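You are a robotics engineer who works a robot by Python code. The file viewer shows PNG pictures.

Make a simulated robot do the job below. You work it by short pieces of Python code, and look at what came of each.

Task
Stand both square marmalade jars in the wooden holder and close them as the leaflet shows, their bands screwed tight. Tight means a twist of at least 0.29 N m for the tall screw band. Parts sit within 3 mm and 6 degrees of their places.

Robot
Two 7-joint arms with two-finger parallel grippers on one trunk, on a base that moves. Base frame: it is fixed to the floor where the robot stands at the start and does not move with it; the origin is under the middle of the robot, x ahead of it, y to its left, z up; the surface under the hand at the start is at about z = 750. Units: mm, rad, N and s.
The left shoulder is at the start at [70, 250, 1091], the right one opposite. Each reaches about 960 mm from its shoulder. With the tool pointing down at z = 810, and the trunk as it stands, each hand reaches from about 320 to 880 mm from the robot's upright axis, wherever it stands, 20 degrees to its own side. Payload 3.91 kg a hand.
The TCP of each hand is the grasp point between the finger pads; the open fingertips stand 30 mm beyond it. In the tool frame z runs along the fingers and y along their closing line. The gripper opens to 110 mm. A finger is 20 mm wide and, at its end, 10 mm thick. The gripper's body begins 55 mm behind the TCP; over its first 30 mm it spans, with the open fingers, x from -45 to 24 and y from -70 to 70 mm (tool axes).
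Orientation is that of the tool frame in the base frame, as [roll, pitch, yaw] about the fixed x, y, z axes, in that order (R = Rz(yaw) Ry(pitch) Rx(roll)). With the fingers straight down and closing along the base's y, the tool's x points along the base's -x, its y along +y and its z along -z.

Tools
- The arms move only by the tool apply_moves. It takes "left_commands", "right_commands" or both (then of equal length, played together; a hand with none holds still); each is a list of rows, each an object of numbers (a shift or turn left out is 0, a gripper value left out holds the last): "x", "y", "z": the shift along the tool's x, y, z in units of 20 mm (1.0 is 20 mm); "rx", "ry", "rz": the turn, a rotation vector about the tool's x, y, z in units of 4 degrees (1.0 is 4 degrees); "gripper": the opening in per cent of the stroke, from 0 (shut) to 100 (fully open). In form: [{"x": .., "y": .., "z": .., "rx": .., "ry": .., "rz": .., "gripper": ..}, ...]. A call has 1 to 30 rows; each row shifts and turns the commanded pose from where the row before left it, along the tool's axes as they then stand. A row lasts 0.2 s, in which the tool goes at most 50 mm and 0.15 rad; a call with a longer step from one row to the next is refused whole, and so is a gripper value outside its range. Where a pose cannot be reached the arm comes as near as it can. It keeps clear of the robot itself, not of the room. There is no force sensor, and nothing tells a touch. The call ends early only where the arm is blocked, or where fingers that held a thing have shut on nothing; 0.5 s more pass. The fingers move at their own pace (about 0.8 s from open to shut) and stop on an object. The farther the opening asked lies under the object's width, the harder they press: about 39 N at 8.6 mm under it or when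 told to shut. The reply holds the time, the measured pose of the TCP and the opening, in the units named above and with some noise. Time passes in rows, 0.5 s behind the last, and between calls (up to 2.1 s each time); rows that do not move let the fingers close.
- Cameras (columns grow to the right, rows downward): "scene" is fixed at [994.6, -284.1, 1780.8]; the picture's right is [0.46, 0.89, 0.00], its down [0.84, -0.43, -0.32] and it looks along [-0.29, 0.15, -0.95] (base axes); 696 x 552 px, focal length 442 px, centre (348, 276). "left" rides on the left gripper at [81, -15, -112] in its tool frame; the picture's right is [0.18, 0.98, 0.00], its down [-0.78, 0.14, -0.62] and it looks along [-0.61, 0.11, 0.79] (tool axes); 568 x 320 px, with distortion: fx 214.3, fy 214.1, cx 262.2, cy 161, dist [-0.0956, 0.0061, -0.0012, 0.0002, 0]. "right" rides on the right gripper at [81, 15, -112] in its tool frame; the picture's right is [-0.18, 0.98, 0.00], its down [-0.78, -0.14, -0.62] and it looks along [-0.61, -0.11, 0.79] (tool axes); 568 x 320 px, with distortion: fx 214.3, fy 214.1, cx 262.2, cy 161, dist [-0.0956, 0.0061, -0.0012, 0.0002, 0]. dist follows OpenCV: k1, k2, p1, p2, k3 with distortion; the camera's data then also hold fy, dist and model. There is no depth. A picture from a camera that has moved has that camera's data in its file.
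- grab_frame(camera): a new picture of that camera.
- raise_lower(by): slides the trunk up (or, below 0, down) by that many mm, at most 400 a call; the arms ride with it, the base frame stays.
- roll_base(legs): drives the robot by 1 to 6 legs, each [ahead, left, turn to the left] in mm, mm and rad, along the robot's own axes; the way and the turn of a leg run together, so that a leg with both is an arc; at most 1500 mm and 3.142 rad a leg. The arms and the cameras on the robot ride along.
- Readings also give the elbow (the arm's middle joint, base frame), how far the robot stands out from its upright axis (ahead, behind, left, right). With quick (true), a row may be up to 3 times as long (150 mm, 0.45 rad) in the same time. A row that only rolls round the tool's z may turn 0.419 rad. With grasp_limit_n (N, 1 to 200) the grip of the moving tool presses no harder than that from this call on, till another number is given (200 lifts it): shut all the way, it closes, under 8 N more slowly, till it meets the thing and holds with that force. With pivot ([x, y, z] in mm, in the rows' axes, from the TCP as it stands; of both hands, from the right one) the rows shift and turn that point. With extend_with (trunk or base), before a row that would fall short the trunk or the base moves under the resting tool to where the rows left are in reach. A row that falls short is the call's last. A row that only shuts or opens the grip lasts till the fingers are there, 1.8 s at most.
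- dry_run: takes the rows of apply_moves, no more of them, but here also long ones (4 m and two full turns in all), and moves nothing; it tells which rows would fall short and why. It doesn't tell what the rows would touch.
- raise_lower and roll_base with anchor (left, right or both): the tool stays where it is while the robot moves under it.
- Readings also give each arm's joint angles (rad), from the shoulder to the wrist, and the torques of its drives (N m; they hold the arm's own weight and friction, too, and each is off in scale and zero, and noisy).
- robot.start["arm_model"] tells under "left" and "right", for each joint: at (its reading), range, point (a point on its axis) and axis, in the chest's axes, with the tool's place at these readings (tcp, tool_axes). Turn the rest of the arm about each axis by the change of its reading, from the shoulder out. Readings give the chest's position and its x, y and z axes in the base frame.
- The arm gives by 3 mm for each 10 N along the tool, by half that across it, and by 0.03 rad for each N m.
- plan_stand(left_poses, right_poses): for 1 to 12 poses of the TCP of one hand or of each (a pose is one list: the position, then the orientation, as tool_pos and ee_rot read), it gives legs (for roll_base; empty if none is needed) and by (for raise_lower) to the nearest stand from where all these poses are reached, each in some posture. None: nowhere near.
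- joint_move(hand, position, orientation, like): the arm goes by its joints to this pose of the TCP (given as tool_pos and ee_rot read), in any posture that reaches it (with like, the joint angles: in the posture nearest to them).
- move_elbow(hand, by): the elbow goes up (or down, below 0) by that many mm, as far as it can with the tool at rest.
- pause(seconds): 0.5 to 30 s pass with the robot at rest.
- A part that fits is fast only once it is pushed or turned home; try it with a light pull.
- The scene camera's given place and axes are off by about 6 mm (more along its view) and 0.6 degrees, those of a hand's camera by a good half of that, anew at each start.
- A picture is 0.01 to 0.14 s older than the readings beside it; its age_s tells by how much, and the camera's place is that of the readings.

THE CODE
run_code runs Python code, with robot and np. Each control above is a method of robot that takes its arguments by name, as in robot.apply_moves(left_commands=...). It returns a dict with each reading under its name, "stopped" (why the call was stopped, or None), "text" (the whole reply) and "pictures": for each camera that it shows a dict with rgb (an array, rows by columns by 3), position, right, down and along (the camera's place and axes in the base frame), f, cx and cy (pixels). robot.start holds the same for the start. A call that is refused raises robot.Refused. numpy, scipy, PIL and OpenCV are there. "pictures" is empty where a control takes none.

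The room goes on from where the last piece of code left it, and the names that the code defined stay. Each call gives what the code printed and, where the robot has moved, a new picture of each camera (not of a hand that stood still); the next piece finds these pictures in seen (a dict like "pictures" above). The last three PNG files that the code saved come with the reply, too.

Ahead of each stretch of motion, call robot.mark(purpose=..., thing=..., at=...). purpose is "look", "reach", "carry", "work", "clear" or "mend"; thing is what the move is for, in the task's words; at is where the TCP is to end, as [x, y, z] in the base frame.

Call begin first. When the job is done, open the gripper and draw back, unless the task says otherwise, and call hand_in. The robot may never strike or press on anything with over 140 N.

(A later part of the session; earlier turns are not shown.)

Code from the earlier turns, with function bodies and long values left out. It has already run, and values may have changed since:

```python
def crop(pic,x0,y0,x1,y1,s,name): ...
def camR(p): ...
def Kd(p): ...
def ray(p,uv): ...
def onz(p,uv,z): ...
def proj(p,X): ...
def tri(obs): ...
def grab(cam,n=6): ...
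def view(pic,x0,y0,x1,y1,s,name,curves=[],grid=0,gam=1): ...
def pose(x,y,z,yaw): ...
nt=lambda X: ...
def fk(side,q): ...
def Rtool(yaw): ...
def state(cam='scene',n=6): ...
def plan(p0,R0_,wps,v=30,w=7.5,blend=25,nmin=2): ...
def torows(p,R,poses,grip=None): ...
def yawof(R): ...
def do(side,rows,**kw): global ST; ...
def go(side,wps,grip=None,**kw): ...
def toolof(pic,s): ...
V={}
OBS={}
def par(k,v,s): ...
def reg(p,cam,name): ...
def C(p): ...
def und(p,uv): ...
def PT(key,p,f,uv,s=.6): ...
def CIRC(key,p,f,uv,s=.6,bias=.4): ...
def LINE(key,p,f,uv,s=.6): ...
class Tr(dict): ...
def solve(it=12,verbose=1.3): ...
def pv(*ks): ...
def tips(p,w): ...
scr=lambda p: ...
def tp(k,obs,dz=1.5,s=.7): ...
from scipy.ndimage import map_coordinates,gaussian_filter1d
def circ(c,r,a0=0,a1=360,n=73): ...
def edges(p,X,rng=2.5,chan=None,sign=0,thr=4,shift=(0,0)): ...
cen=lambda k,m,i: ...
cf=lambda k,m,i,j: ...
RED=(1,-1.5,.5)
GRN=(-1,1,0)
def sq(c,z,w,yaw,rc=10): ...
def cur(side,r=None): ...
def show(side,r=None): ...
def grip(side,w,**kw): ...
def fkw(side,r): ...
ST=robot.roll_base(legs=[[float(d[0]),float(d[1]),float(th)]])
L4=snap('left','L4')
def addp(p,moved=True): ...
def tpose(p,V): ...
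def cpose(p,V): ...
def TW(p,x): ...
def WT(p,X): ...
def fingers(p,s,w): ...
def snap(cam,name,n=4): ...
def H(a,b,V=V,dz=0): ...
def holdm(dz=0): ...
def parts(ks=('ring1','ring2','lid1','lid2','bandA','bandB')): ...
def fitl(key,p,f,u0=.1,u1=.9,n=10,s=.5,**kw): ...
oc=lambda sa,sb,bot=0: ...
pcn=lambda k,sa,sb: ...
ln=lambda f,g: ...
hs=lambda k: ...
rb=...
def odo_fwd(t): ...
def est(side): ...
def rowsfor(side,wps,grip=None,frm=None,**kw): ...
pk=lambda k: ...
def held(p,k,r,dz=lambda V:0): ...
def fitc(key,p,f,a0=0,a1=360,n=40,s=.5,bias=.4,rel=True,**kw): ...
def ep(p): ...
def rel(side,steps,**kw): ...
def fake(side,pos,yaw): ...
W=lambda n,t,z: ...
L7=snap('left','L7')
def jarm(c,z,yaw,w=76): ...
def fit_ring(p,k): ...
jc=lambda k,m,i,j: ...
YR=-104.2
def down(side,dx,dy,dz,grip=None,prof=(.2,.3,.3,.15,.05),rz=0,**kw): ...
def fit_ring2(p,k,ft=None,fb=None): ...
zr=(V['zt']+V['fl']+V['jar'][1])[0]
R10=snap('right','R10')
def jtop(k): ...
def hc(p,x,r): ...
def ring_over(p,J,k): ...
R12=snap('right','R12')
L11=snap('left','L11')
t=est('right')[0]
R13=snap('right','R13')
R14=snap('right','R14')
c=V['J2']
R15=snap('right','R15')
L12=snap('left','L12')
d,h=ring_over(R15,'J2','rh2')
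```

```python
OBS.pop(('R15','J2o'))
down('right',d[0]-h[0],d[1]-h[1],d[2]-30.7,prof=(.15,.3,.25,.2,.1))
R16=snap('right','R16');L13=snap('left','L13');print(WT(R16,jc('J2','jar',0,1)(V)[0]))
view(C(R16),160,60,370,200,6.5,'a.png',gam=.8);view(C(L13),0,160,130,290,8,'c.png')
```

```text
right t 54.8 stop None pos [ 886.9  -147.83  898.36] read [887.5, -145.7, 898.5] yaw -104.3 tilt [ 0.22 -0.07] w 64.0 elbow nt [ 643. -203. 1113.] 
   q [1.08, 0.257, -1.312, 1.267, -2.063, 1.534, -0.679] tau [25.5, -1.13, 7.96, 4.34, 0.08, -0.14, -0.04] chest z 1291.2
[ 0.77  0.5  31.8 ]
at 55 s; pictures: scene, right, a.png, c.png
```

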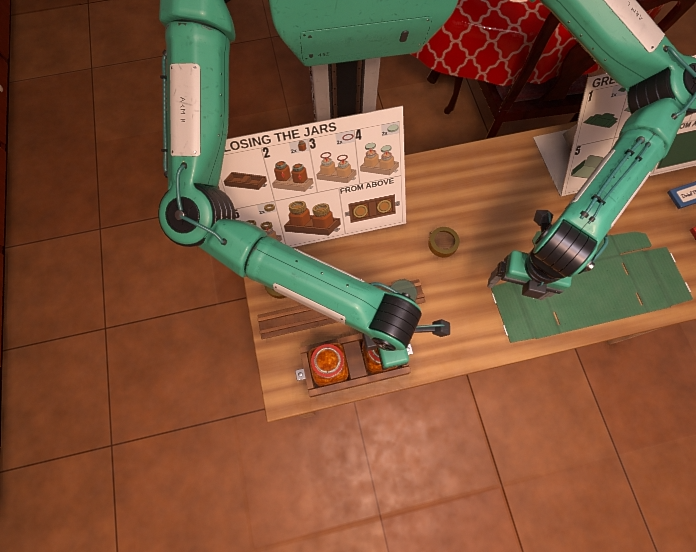

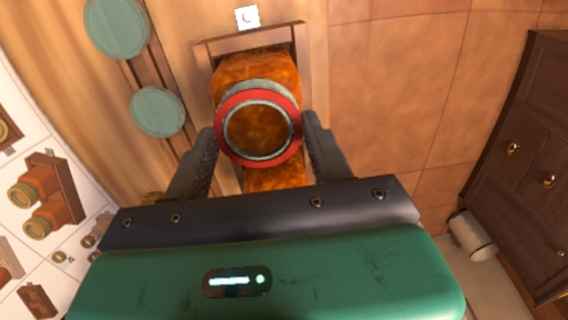

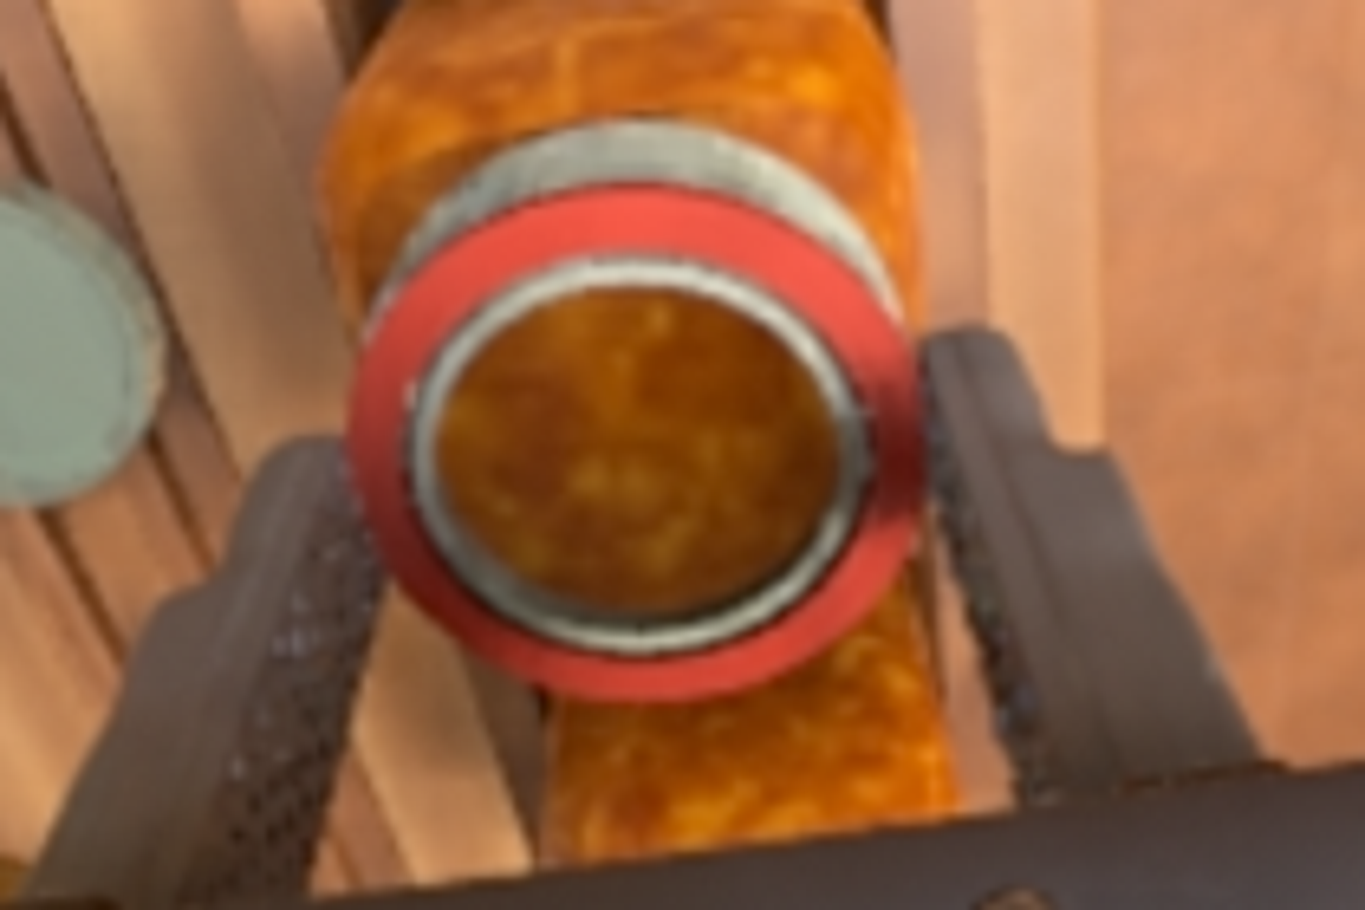

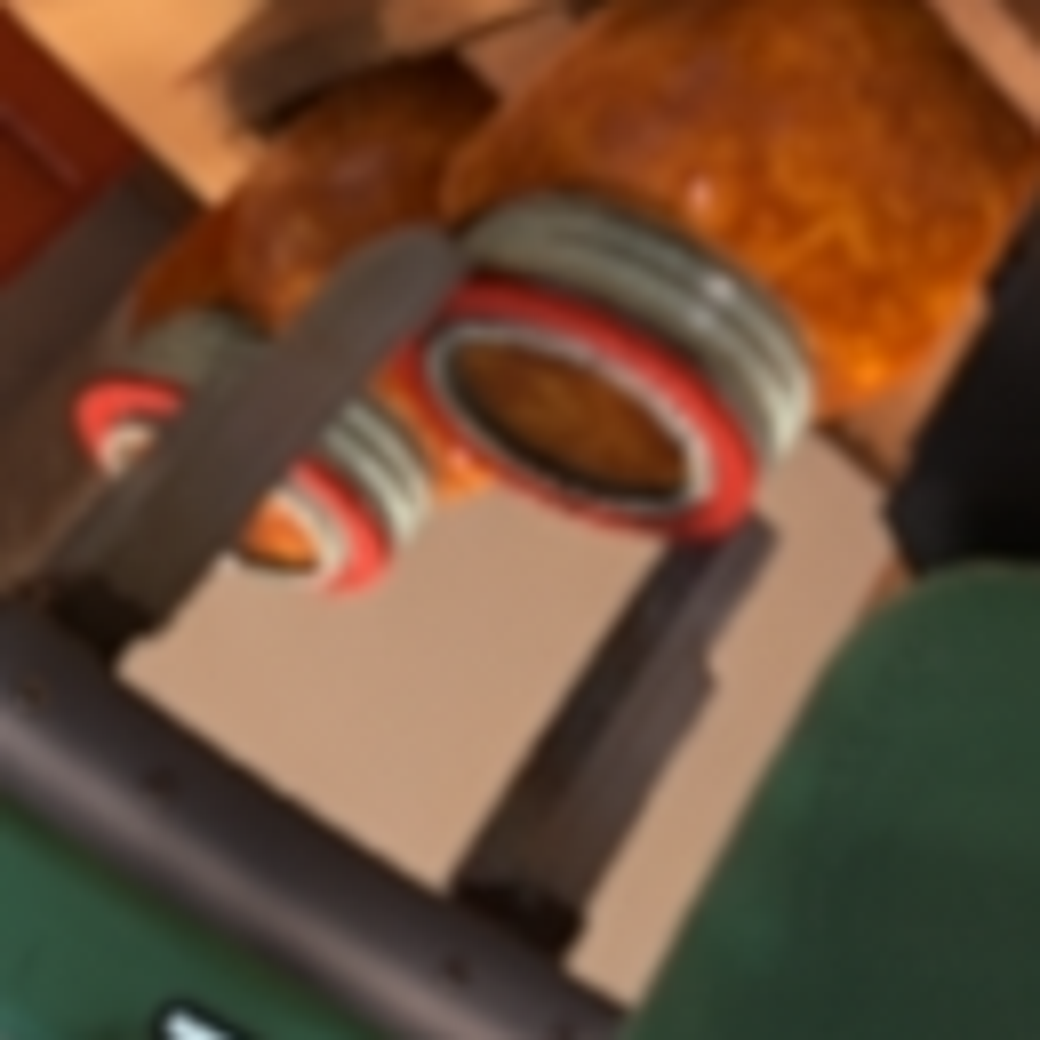

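```python
robot.mark(purpose='clear',thing='second rubber ring',at=[*map(float,V['J2']),925])
grip('right',78)
R17=snap('right','R17')
c=V['lid1'];t=est('right')[0]
robot.mark(purpose='reach',thing='glass lid',at=[*map(float,c),793])
go('right',[([t[0],t[1],925],YR),([*c,925],YR),([*c,815],YR)],v=30,blend=14)
R18=snap('right','R18');L14=snap('left','L14');S6=snap('scene','S6')
par('lb',14,1.5)
def fit_lid(p,k,ft=None,fb=None,a=(95,265),b=(-85,85)):
    ft=ft or cf(k,'lid',0,1);fb=fb or (lambda V:(np.r_[V[k],V['zt']+V['lb']],V['lid'][0]))
    fitc(k+'o',p,ft,*a,chan=GRN,sign=-1,rng=3.5,thr=4);fitc(k+'b',p,fb,*b,chan=GRN,sign=-1,rng=3.5,thr=4)
for it in range(2):
    fit_lid(R18,'lid1')
    for p in(R15,L7,L4):
        for k in('lid1','lid2'): fit_lid(p,k)
    solve()
d=WT(R18,cen('lid1','lid',1)(V));print(d);pv('e_R18','lid','lb','rb','ring')
view(C(R18),130,0,568,280,3,'a.png',ep(R18),gam=.8);view(C(R17),160,60,370,200,6.5,'b.png',gam=.8);view(C(L14),0,160,130,290,8,'c.png')
```

```text
right t 55.4 stop None pos [ 886.84 -147.85  898.23] read [887.4, -145.7, 898.4] yaw -104.3 tilt [ 0.14 -0.09] w 77.9 elbow nt [ 643. -203. 1113.] 
   q [1.082, 0.257, -1.312, 1.265, -2.063, 1.534, -0.679] tau [26.3, -1.75, 7.88, 4.15, 0.02, -0.07, -0.02] chest z 1291.2
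right t 58.1 stop None pos [ 757.7  -123.29  814.33] read [760.6, -122.1, 815.8] yaw -104.3 tilt [ 0.14 -0.16] w 77.9 elbow nt [ 581. -255. 1054.] 
   q [0.874, 0.407, -1.391, 1.604, -2.215, 1.475, -0.464] tau [20.67, 0.17, 7.58, 5.46, -0.06, -0.05, 0.02] chest z 1291.1
bad {('R0', 'g4'): 1.9, ('L5', 'p6'): 1.4, ('R10', 'rh1ib'): 1.5, ('R18', 'lid1b'): 2.4, ('R15', 'lid1b'): 1.9, ('R15', 'lid2b'): 2.0}
bad {('R0', 'g4'): 1.9, ('L5', 'p6'): 1.4, ('R10', 'rh1ib'): 1.5, ('R18', 'lid1b'): 2.3, ('R15', 'lid1b'): 1.9, ('R15', 'lid2b'): 2.0}
[-1.03  0.09 41.7 ]
e_R18 [ 0.9  -0.06 -0.44 -0.01 -0.01  0.  ] +- [0.39 0.43 0.66 0.08 0.08 0.08]
lid [32.29 23.94] +- [0.14 0.6 ]
lb [12.53] +- [0.63]
rb [15.59] +- [0.58]
ring [32.91 26.25 17.02] +- [0.1  0.09 0.58]
at 58 s; pictures: scene, right, a.png, b.png, c.png
```

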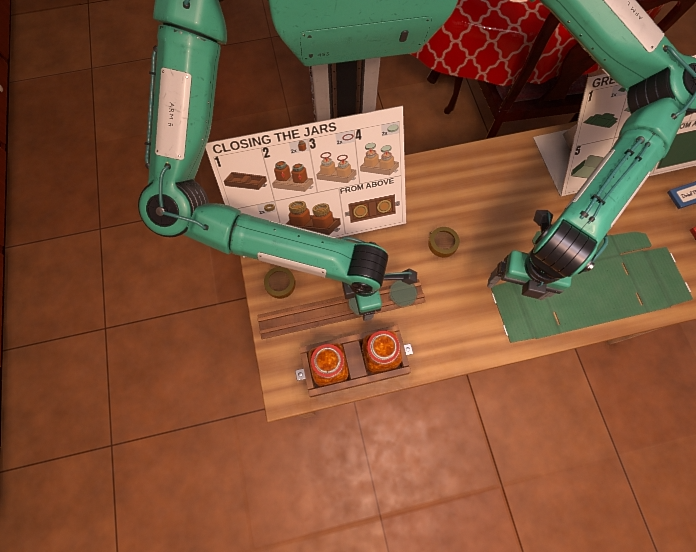

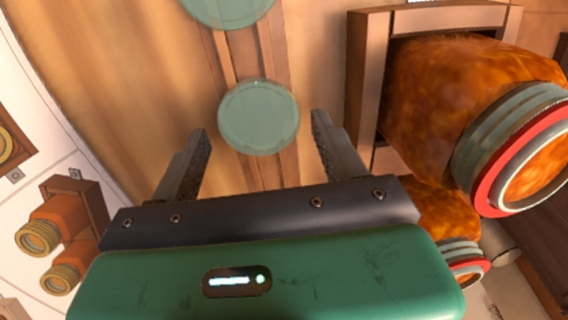

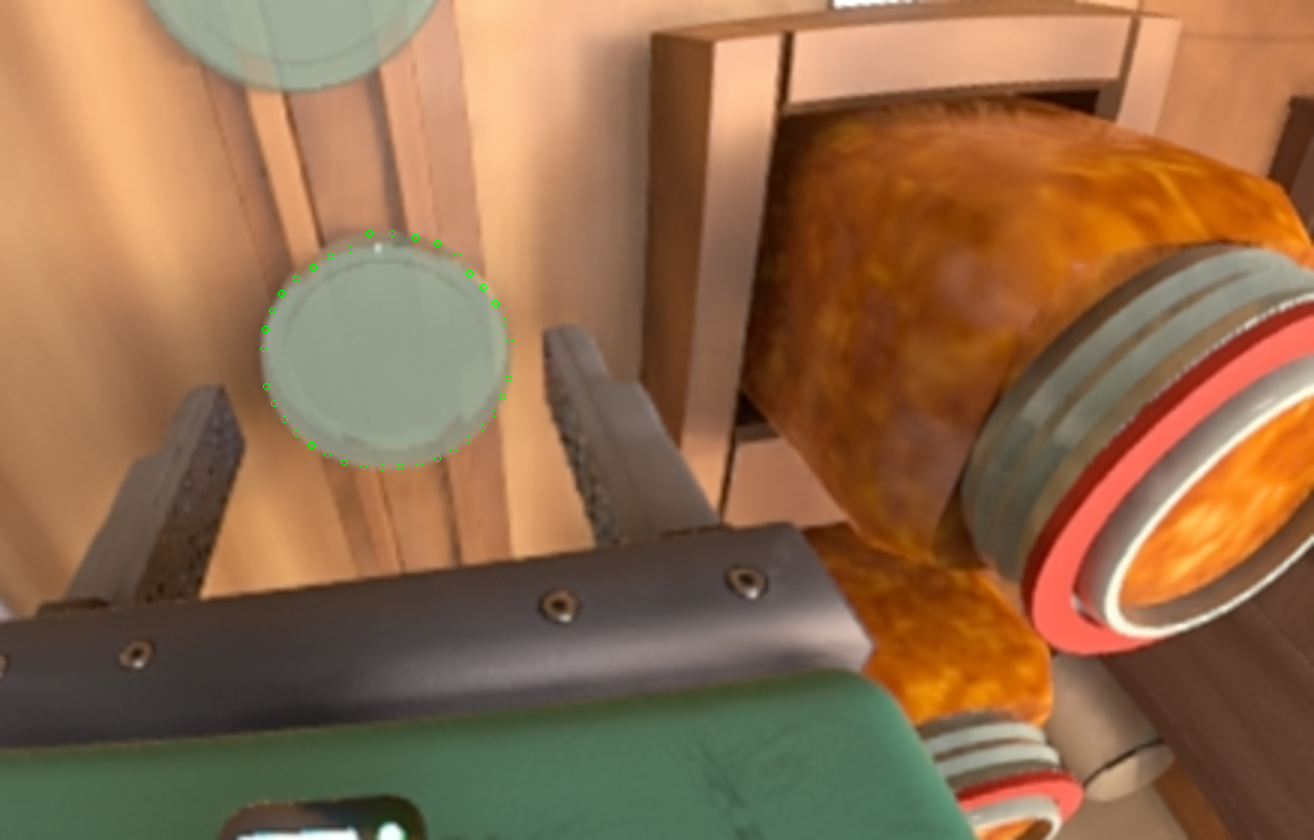

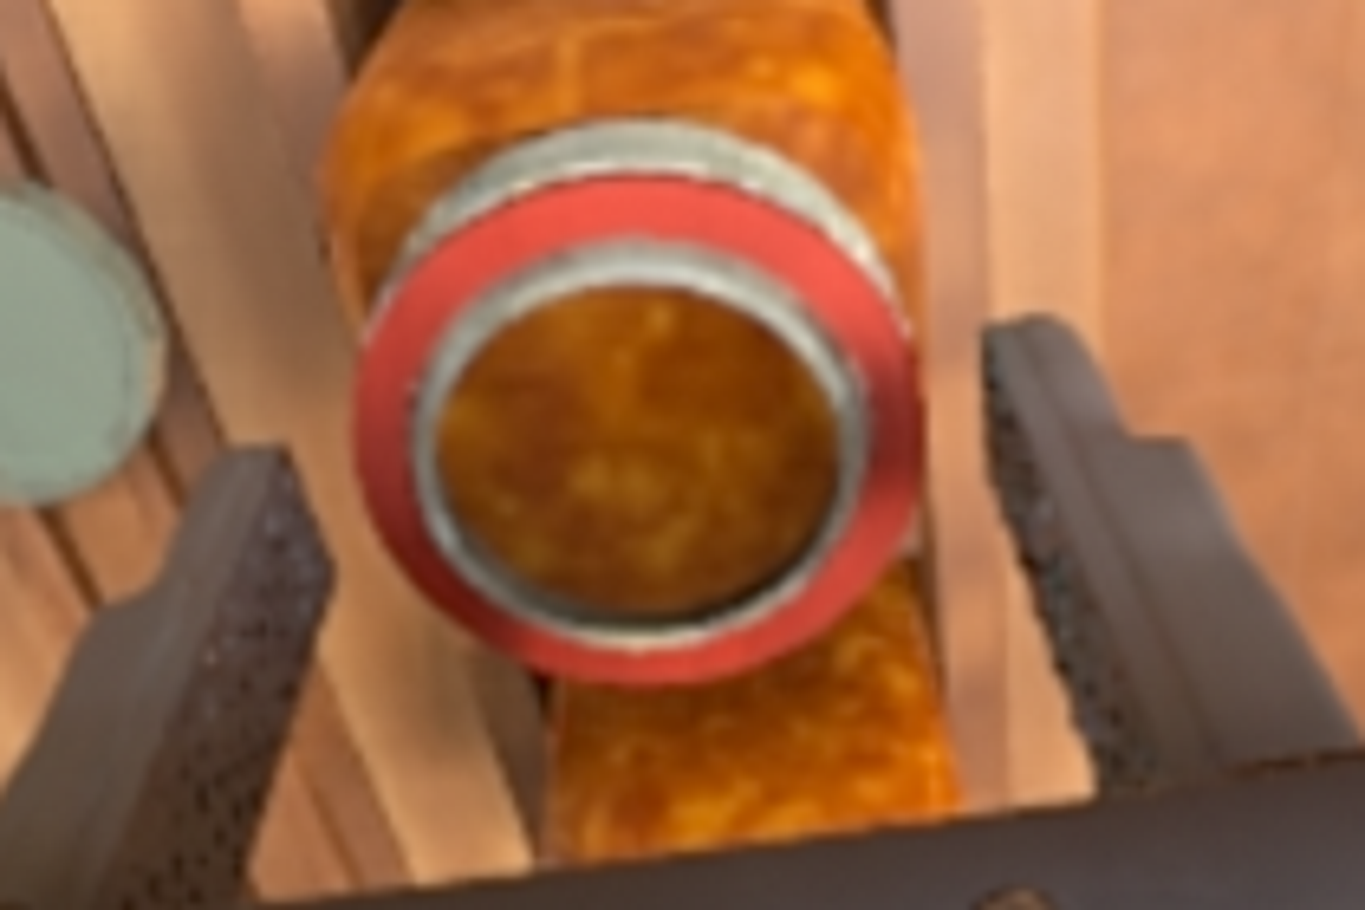

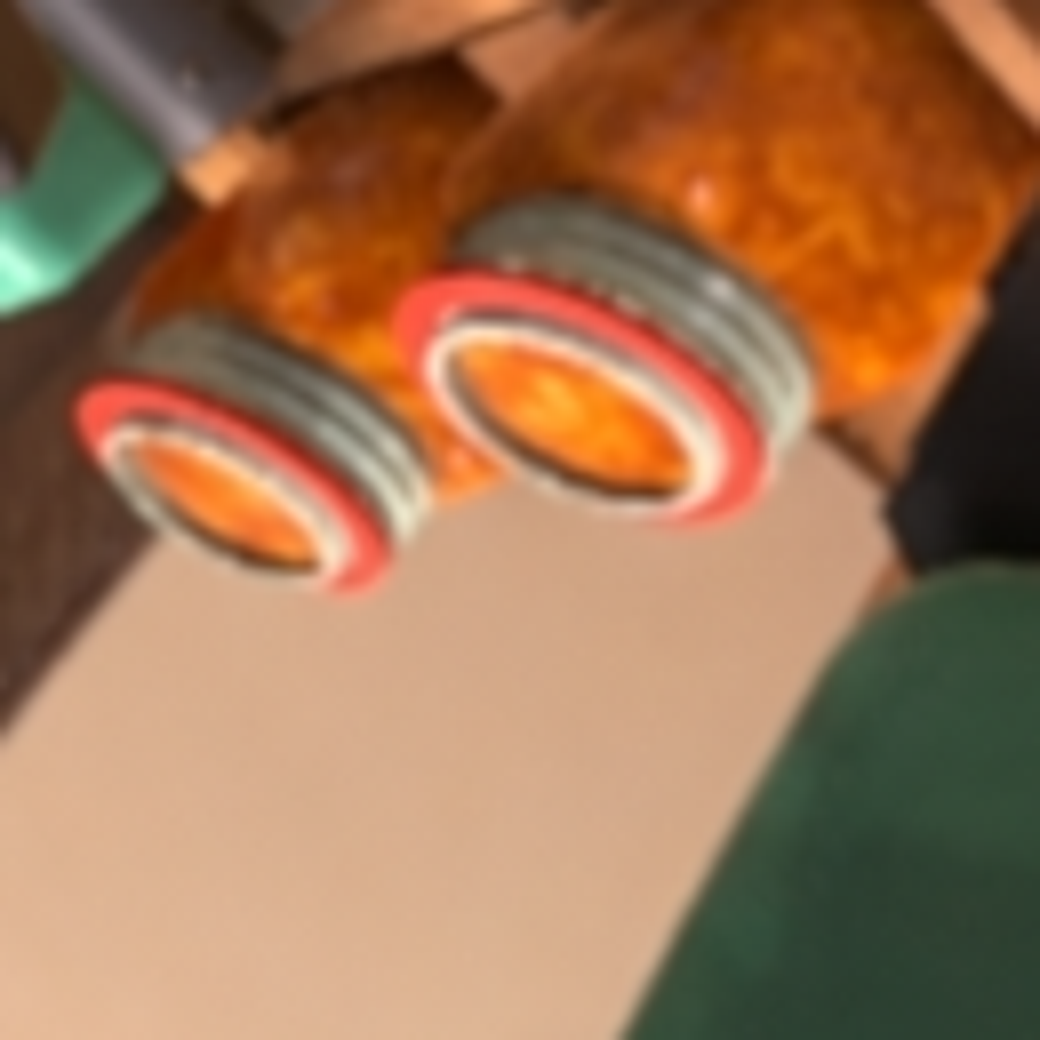

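```python
for k in[('R18','lid1b'),('R15','lid1b'),('R15','lid2b')]: OBS.pop(k)
par('rt',3,.7)
def fit_jar_ring(p,J):
    fitc(J+'i',p,jc(J,'jar',2,3),-95,95,chan=(-.3,0,1),sign=1,rng=3,thr=6,n=60)
    fitc(J+'t',p,jc(J,'lip',1,3),130,230,chan=RED,sign=1,rng=3,thr=6,n=60,bias=.7)
for it in range(2): fit_jar_ring(R12,'J1');fit_jar_ring(R17,'J2');fitc('lid1o',R18,cf('lid1','lid',0,1),85,275,chan=GRN,sign=-1,rng=3);solve()
d=WT(R18,cen('lid1','lid',1)(V));print(d);pv('lid','lb','J1','J2')
down('right',d[0],d[1],d[2]-21.5)
R19=snap('right','R19')
grip('right',59,grasp_limit_n=18);assert 62<ST['right_gripper_width']<67
R20=snap('right','R20')
fitc('lid1o',R19,cf('lid1','lid',0,1),85,275,chan=GRN,sign=-1,rng=3);solve();print(WT(R19,cen('lid1','lid',1)(V)))
c=V['J1'];zr=(V['zt']+V['fl']+V['jar'][1])[0];robot.mark(purpose='carry',thing='glass lid',at=[*map(float,c),float(zr+34.5)])
go('right',[([*V['lid1'],930],YR),([*c,930],YR),([*c,913],YR)],v=32,blend=14)
R21=snap('right','R21');L15=snap('left','L15')
view(C(R21),160,60,370,200,6.5,'a.png',jtop('J1')+[hc(R21,WT(R19,cen('lid1','lid',1)(V)),V['lid'][0])],gam=.8);view(C(R19),160,60,370,200,6.5,'b.png',ep(R19),gam=.8);view(C(L15),0,160,130,290,8,'c.png')
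print(WT(R21,jc('J1','jar',0,1)(V)[0]))
```

```text
bad {('R0', 'g4'): 1.9, ('L5', 'p6'): 1.4, ('R10', 'rh1ib'): 1.5}
bad {('R0', 'g4'): 1.9, ('L5', 'p6'): 1.4, ('R10', 'rh1ib'): 1.5}
[-0.53  0.17 41.76]
lid [32.29 24.08] +- [0.15 0.61]
lb [12.28] +- [0.65]
J1 [ 860.26 -261.6 ] +- [0.75 0.69]
J2 [ 888.39 -145.92] +- [0.66 0.66]
right t 59.4 stop None pos [ 758.66 -124.67  794.96] read [761.4, -124.1, 794.7] yaw -104.4 tilt [ 0.19 -0.21] w 77.9 elbow nt [ 578. -250. 1048.] 
   q [0.855, 0.396, -1.405, 1.562, -2.232, 1.436, -0.48] tau [20.33, -0.5, 7.4, 5.21, -0.05, -0.1, -0.04] chest z 1291.1
right t 60.8 stop None pos [ 759.78 -125.29  793.66] read [762.2, -125.4, 794.7] yaw -104.3 tilt [-0.04 -0.26] w 64.9 elbow nt [ 579. -247. 1048.] 
   q [0.857, 0.396, -1.405, 1.559, -2.229, 1.44, -0.483] tau [20.45, -0.07, 7.55, 5.76, 0.02, -0.09, 0.02] chest z 1291.1
bad {('R0', 'g4'): 1.9, ('L5', 'p6'): 1.4, ('R10', 'rh1ib'): 1.5}
[ 0.34 -0.52 20.92]
right t 63.8 stop None pos [ 858.7  -260.79  913.14] read [859.9, -260.4, 911.7] yaw -104.4 tilt [0.27 0.23] w 64.9 elbow nt [ 614. -285. 1126.] 
   q [1.073, 0.485, -1.262, 1.379, -2.011, 1.534, -0.805] tau [25.39, 1.62, 8.53, 4.18, -0.04, -0.15, 0.04] chest z 1290.6
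[-1.21  0.48 45.69]
at 64 s; pictures: scene, right, a.png, b.png, c.png
```

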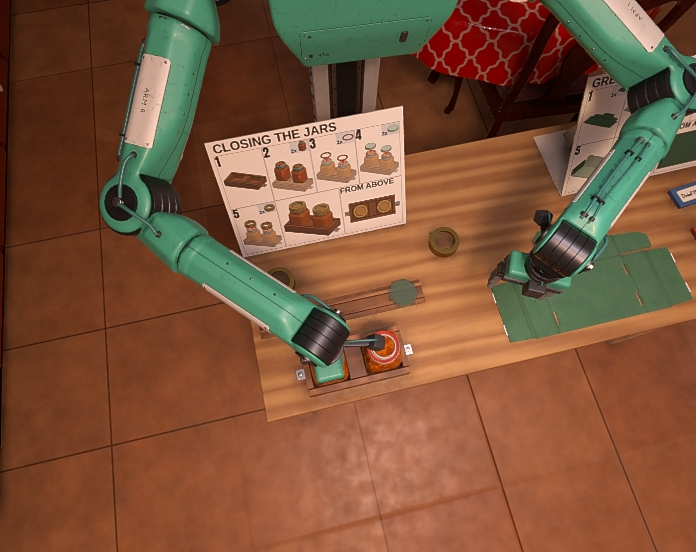

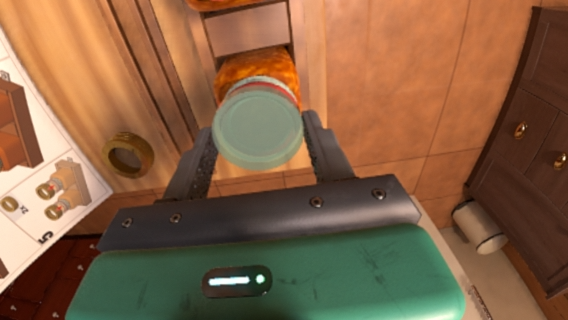

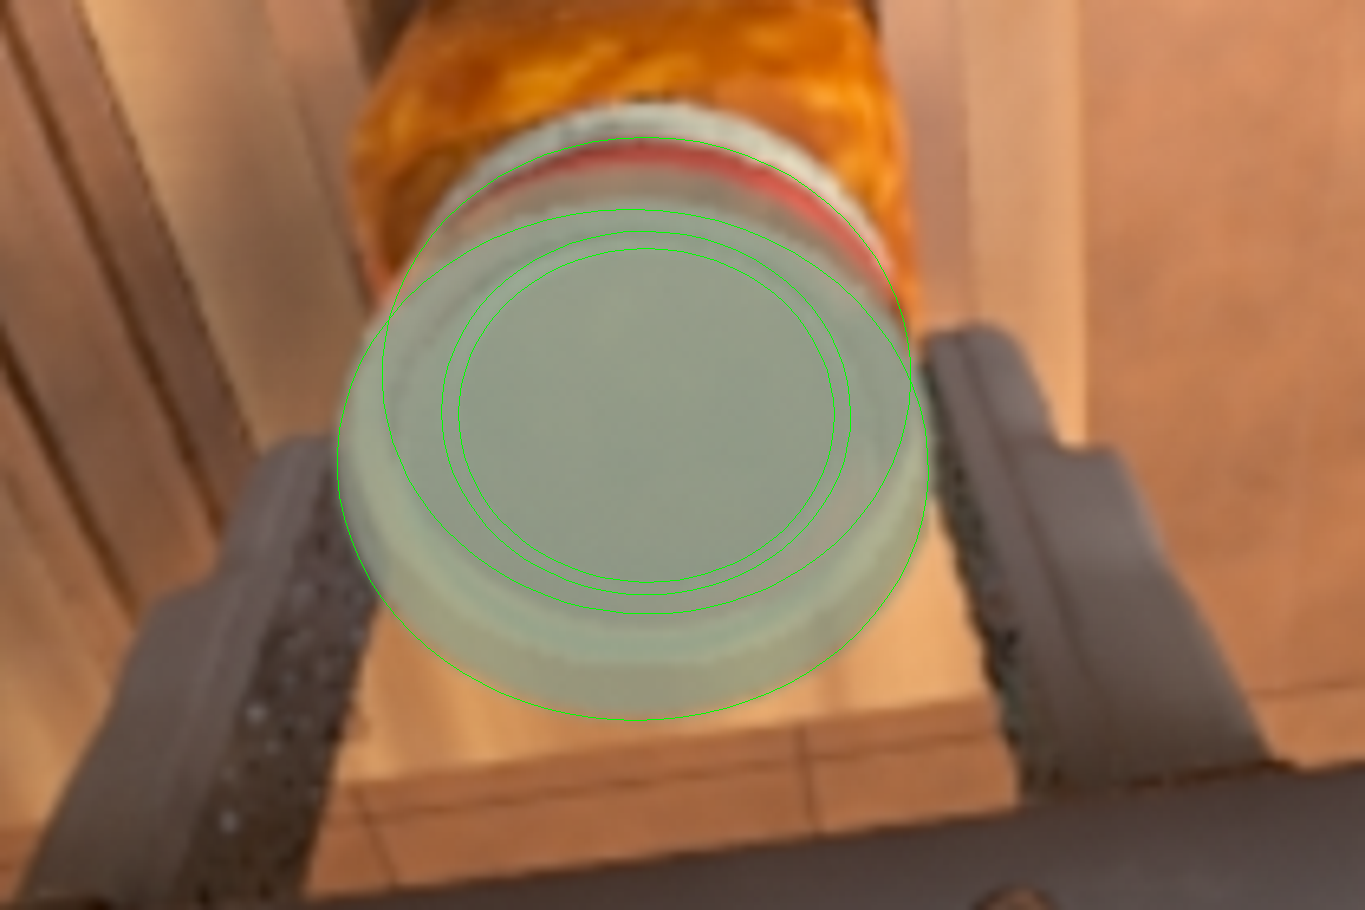

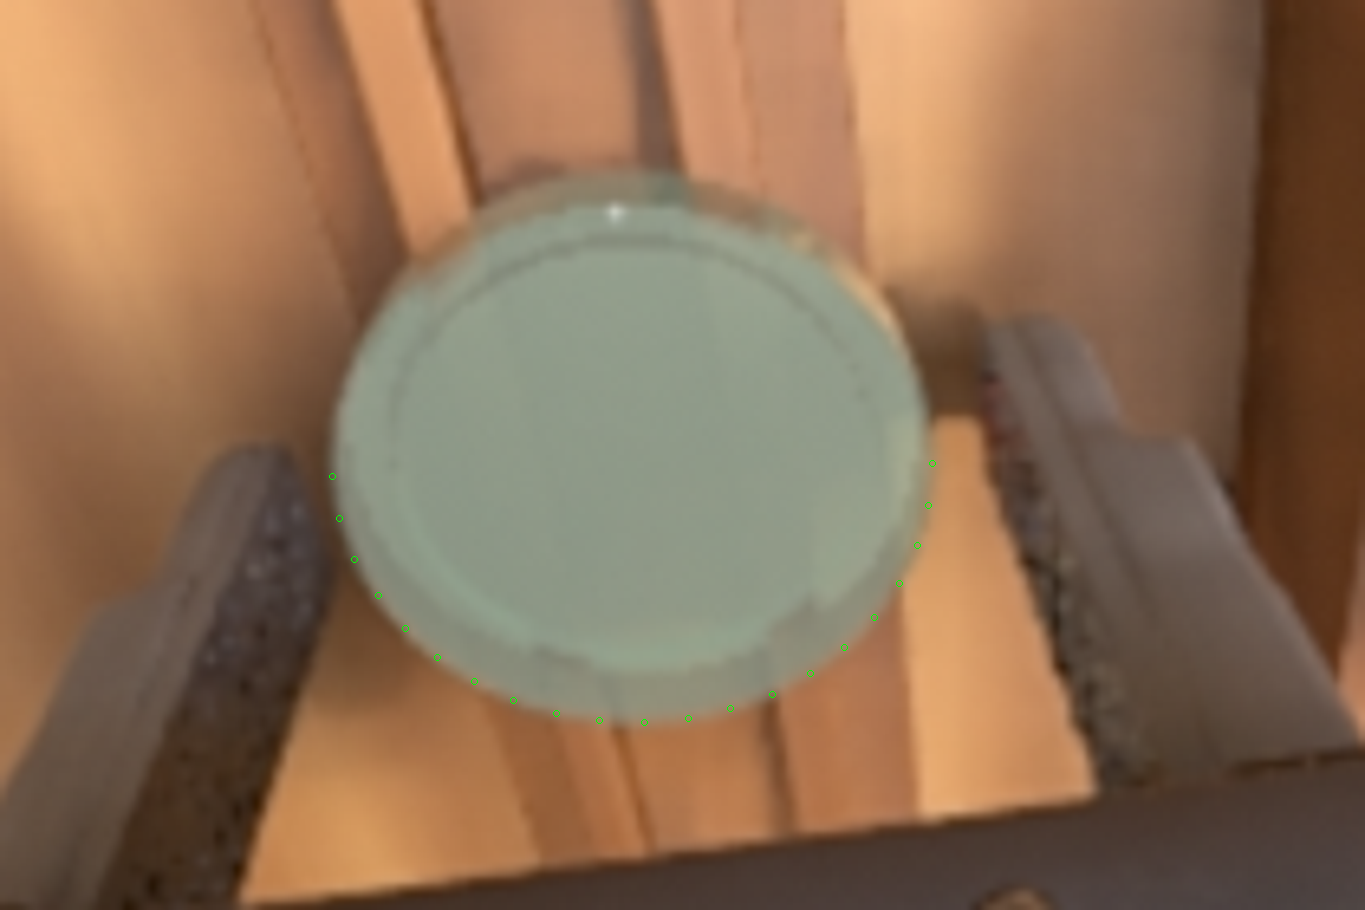

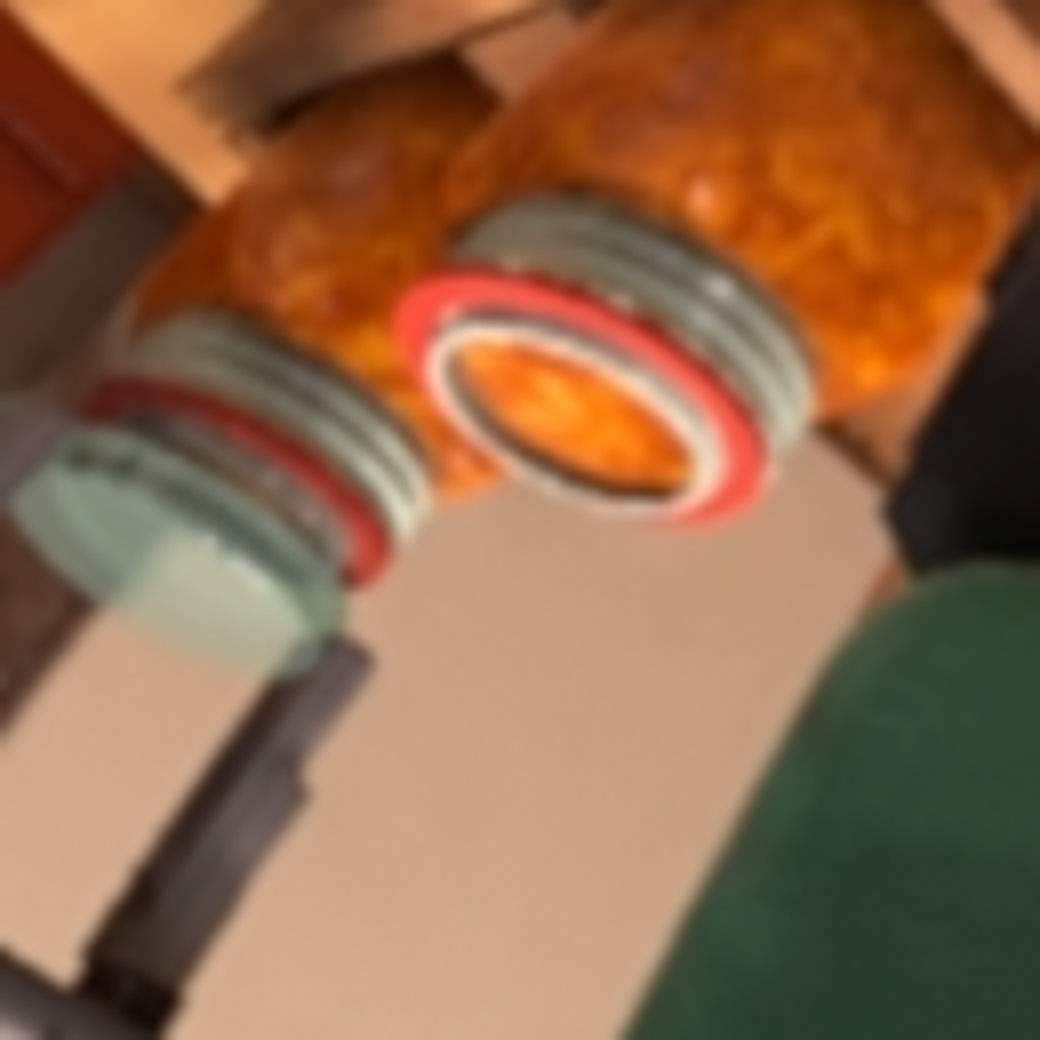

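```python
def match(ref,p,uv,z,hw=8,rng=5,s=.3,thr=.8):
    """patch round uv of ref, taken as lying at height z, is sought in p"""
    cr,cp=C(ref),C(p);X0=onz(cr,uv,z);u0=proj(cp,X0)
    g=np.stack(np.meshgrid(np.arange(-hw,hw+1.),np.arange(-hw,hw+1.)),-1).reshape(-1,2)
    q=proj(cr,onz(cp,u0+g,z))
    sm=lambda im,q:np.stack([map_coordinates(im[...,k],[q[:,1],q[:,0]],order=1,mode='nearest') for k in range(3)],1)
    nz=lambda a:((a-a.mean(0))/np.linalg.norm(a-a.mean(0))).ravel()
    T=nz(sm(ref['rgb'],q));b=np.zeros(2)
    for st,n in((1,rng),(.3,3),(.08,3)):
        cs=[b+st*np.array([i,j]) for i in range(-n,n+1) for j in range(-n,n+1)]
        sc=[T@nz(sm(p['rgb'],u0+g+c)) for c in cs];b=cs[int(np.argmax(sc))]
    print('match',uv,b,round(max(sc),3))
    if max(sc)>thr:
        h=np.r_[und(ref,uv)[0],1]
        def f(V):
            o,R=cpose(ref,V);r=h@R;return o+r*(z-o[2])/r[2]
        PT('m%s%s'%(ref['name'],uv),p,f,u0+b,s)
for uv,zz,hw in[((126,153),770,20),((210,54),784,6),((289,41),784,6),((250,66),825,8),((275,66),825,8),((228,74),830,7),((205,14),784,6),((287,5),784,4)]: match(R10,R21,uv,zz,hw)
par('lh1',[.3,0,21],[.7,.5,.6])
for it in range(2):
    fitc('lh',R21,held(R21,'lh1',lambda V:V['lid'][0]),120,240,chan=GRN,sign=-1,rng=3);solve()
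d=WT(R21,jc('J1','jar',0,1)(V)[0]);h=V['lh1'];print(d,h)
view(C(R21),160,30,370,200,6,'a.png',jtop('J1')[:1]+[hc(R21,h,V['lid'][0]),hc(R21,h+[0,0,10],V['lid'][0])]+holdm(),gam=.8)
```

```text
match (126, 153) [-0.44 -0.3 ] 0.968
match (210, 54) [ 0.38 -0.14] 0.991
match (289, 41) [ 0.62 -0.38] 0.992
match (250, 66) [ 0.94 -0.48] 0.993
match (275, 66) [ 0.84 -0.38] 0.981
match (228, 74) [ 0.78 -0.92] 0.921
match (205, 14) [ 0.   -0.86] 0.979
match (287, 5) [0.92 1.76] 0.984
bad {('R0', 'g4'): 1.9, ('L5', 'p6'): 1.4, ('R10', 'rh1ib'): 1.5, ('R21', 'mR10(205, 14)'): 1.5, ('R21', 'mR10(287, 5)'): 6.1}
bad {('R0', 'g4'): 1.9, ('L5', 'p6'): 1.4, ('R10', 'rh1ib'): 1.5, ('R21', 'mR10(205, 14)'): 1.5, ('R21', 'mR10(287, 5)'): 6.1}
[-0.9   1.15 45.46] [ 0.51 -0.15 21.02]
at 64 s; pictures: a.png
```

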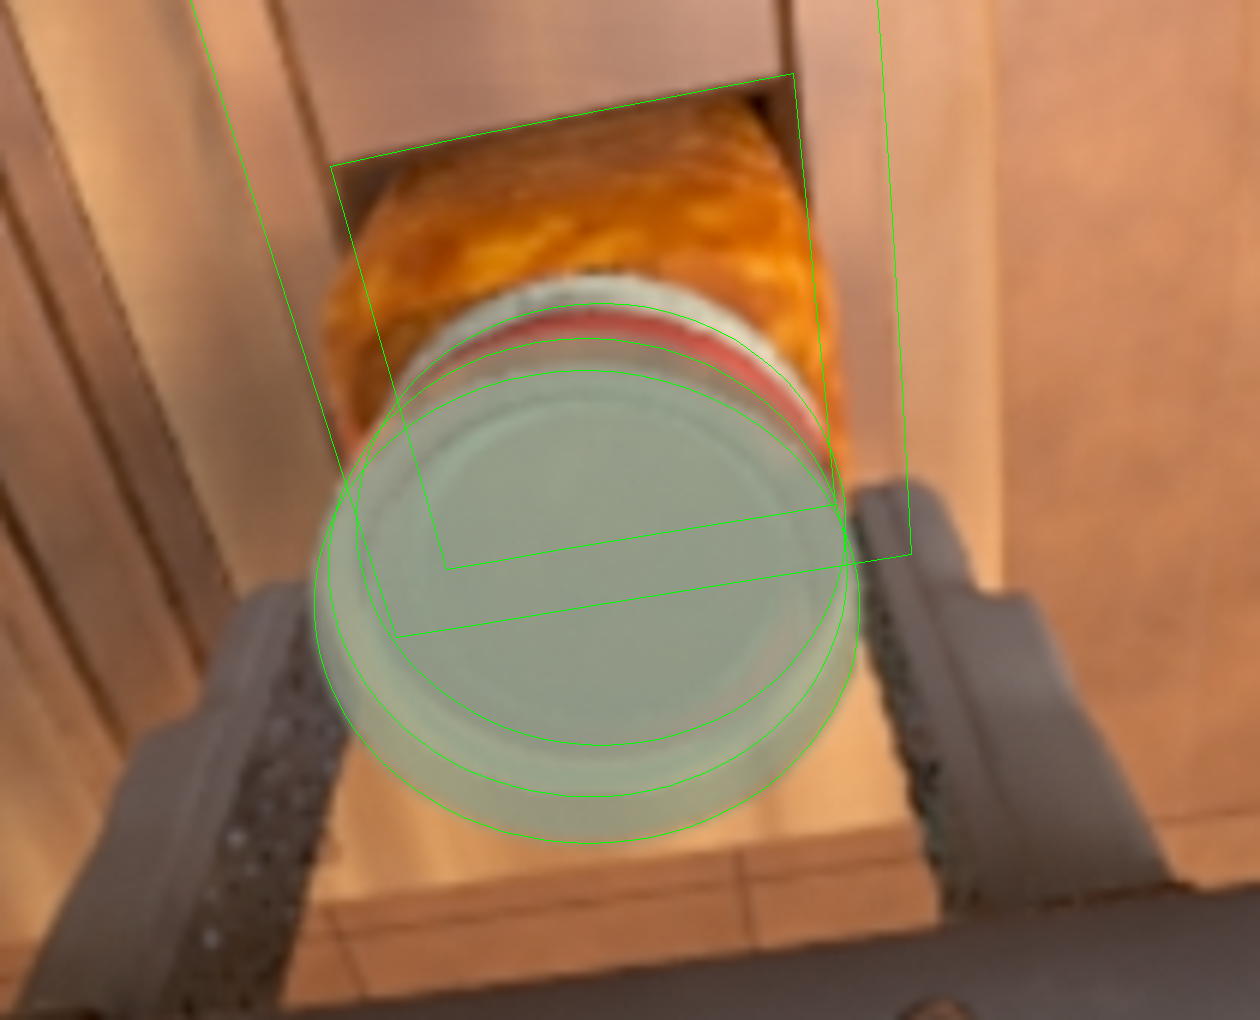

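```python
OBS.pop(('R21','mR10(287, 5)'))
down('right',-1.25,1.15,12.2,prof=(.1,.3,.25,.2,.15))
R22=snap('right','R22');L16=snap('left','L16')
for uv,zz,hw in[((124,157),770,20),((208,58),784,6),((291,44),784,6),((250,69),825,8),((275,69),825,8)]: match(R12,R22,uv,zz,hw)
solve();print(WT(R22,jc('J1','jar',0,1)(V)[0]),WT(R12,jc('J1','jar',0,1)(V)[0]))
view(C(R22),160,60,370,200,6.5,'a.png',[hc(R22,h,V['lid'][0])],gam=.8);view(C(L16),0,160,130,290,8,'c.png')
```

```text
right t 65.2 stop None pos [ 857.22 -263.05  900.36] read [858.1, -263.8, 901.7] yaw -104.4 tilt [0.13 0.2 ] w 64.9 elbow nt [ 613. -284. 1118.] 
   q [1.063, 0.482, -1.269, 1.36, -2.018, 1.517, -0.815] tau [25.39, 1.1, 8.46, 3.73, 0.07, -0.14, -0.05] chest z 1290.6
match (124, 157) [-0.76  0.7 ] 0.978
match (208, 58) [-1.08  1.06] 0.991
match (291, 44) [-1.38  0.84] 0.991
match (250, 69) [-1.3   0.78] 0.99
match (275, 69) [-1.3   0.62] 0.99
bad {('R0', 'g4'): 1.9, ('L5', 'p6'): 1.4, ('R10', 'rh1ib'): 1.5}
[ 1.72  0.59 34.17] [-0.77  0.16 32.26]
at 65 s; pictures: scene, right, a.png, c.png
```

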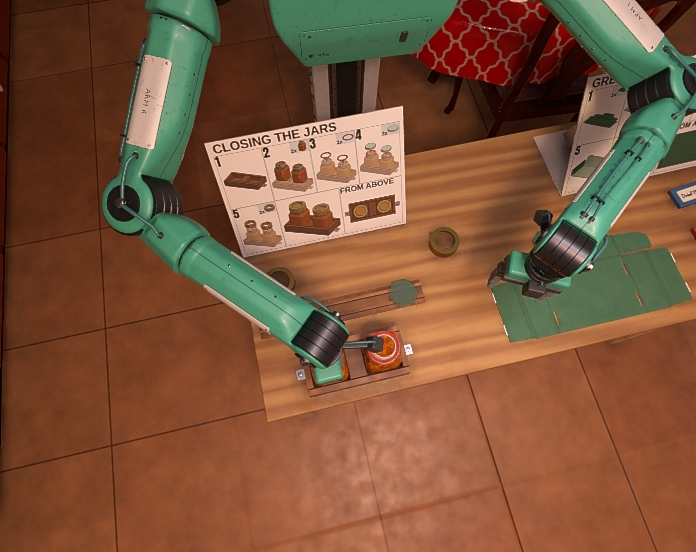

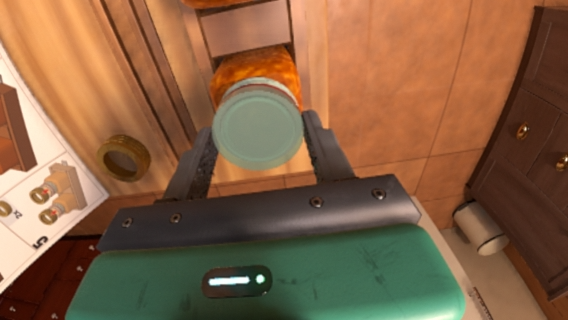

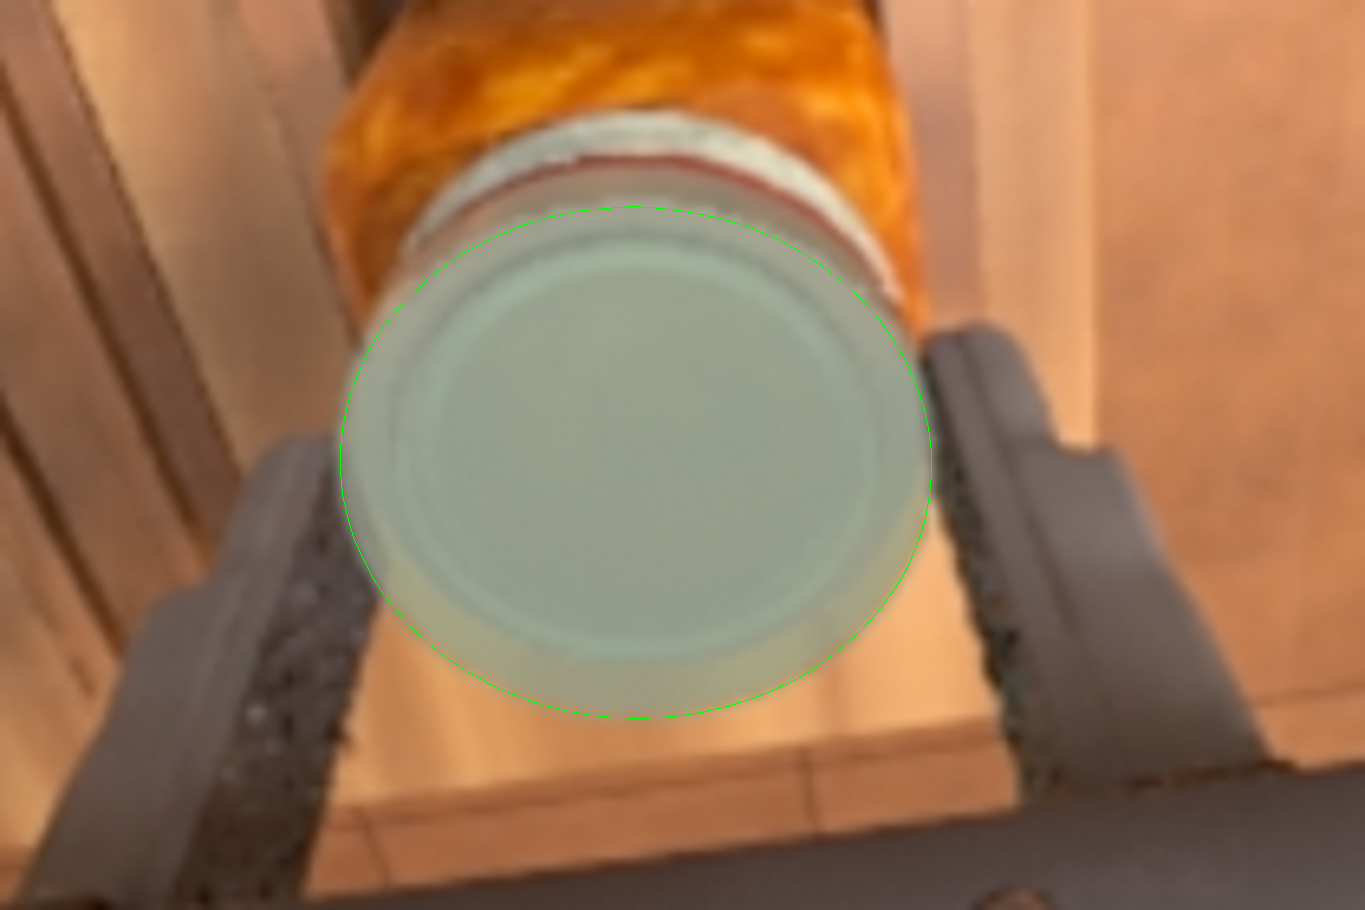

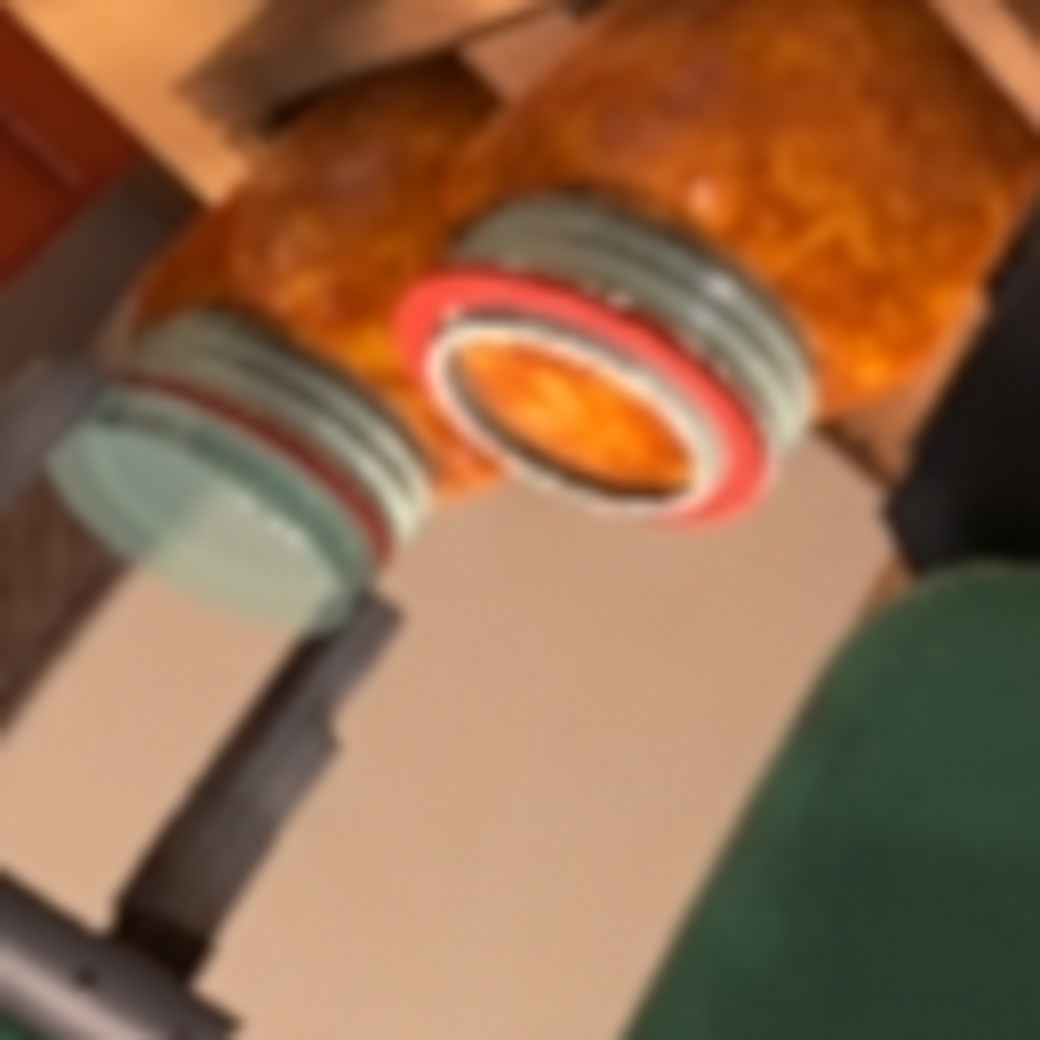

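```python
robot.mark(purpose='clear',thing='glass lid',at=[*map(float,V['J1']),930])
grip('right',92)
R23=snap('right','R23')
c=V['bandA'];t=est('right')[0];YB=14
robot.mark(purpose='reach',thing='screw band',at=[*map(float,c),784])
go('right',[([t[0],t[1],932],YR),(W(780,-85,925),-55),([*c,850],YB),([*c,820],YB)],v=34,w=8.3,blend=14)
R24=snap('right','R24');L17=snap('left','L17')
c=V['lid2']
robot.mark(purpose='reach',thing='second glass lid',at=[*map(float,c),794])
rows=rowsfor('left',[(W(772,215,900),YR+8),([*c,860],YR),([*c,815],YR)],grip=78,v=34,w=8.3,blend=18)
print(robot.dry_run(left_commands=rows)['text'])
do('left',rows)
L18=snap('left','L18');S7=snap('scene','S7')
for it in range(2): fitc('lid2o',L18,cf('lid2','lid',0,1),85,275,chan=GRN,sign=-1,rng=4);solve()
d=WT(L18,cen('lid2','lid',1)(V));print(d);pv('e_L18')
view(C(L18),130,0,568,320,3,'a.png',ep(L18)+holdm()+jtop('J2')+parts(['lid2']),gam=.8,grid=20);view(C(R23),160,60,370,200,6.5,'b.png',gam=.8);view(C(L17),0,160,130,290,8,'c.png')
```

```text
right t 65.8 stop None pos [ 857.58 -262.57  900.32] read [858.4, -263.3, 901.7] yaw -104.4 tilt [0.06 0.19] w 91.8 elbow nt [ 612. -284. 1119.] 
   q [1.063, 0.48, -1.269, 1.358, -2.016, 1.517, -0.815] tau [25.44, 1.3, 8.34, 3.87, 0.03, -0.09, 0.0] chest z 1290.7
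right t 70.7 stop None pos [ 625.79 -278.33  819.72] read [627.6, -277.9, 819.3] yaw 13.9 tilt [0.13 0.35] w 91.8 elbow nt [ 489. -415. 1138.] 
   q [0.937, 0.916, -1.59, 1.955, -2.145, 1.244, -2.56] tau [16.31, 5.09, 7.37, 4.27, 0.13, -0.03, -0.06] chest z 1290.7
every row is in reach
left t 73.5 stop None pos [785.66 -28.5  814.38] read [785.4, -28.9, 815.1] yaw -104.3 tilt [ 0.03 -0.06] w 78.4 elbow nt [ 657.  513. 1080.] 
   q [0.979, 0.382, -1.539, 1.595, 1.011, -1.396, -0.251] tau [20.63, -0.42, 9.27, 5.56, -0.11, 0.01, -0.01] chest z 1290.8
bad {('R0', 'g4'): 1.9, ('L5', 'p6'): 1.4, ('R10', 'rh1ib'): 1.5}
bad {('R0', 'g4'): 1.9, ('L5', 'p6'): 1.4, ('R10', 'rh1ib'): 1.5}
[ 2.32 -0.87 41.82]
e_L18 [-0.36 -0.62  0.18 -0.01  0.    0.  ] +- [0.38 0.55 0.68 0.08 0.08 0.08]
at 74 s; pictures: scene, right, left, a.png, b.png, c.png
```

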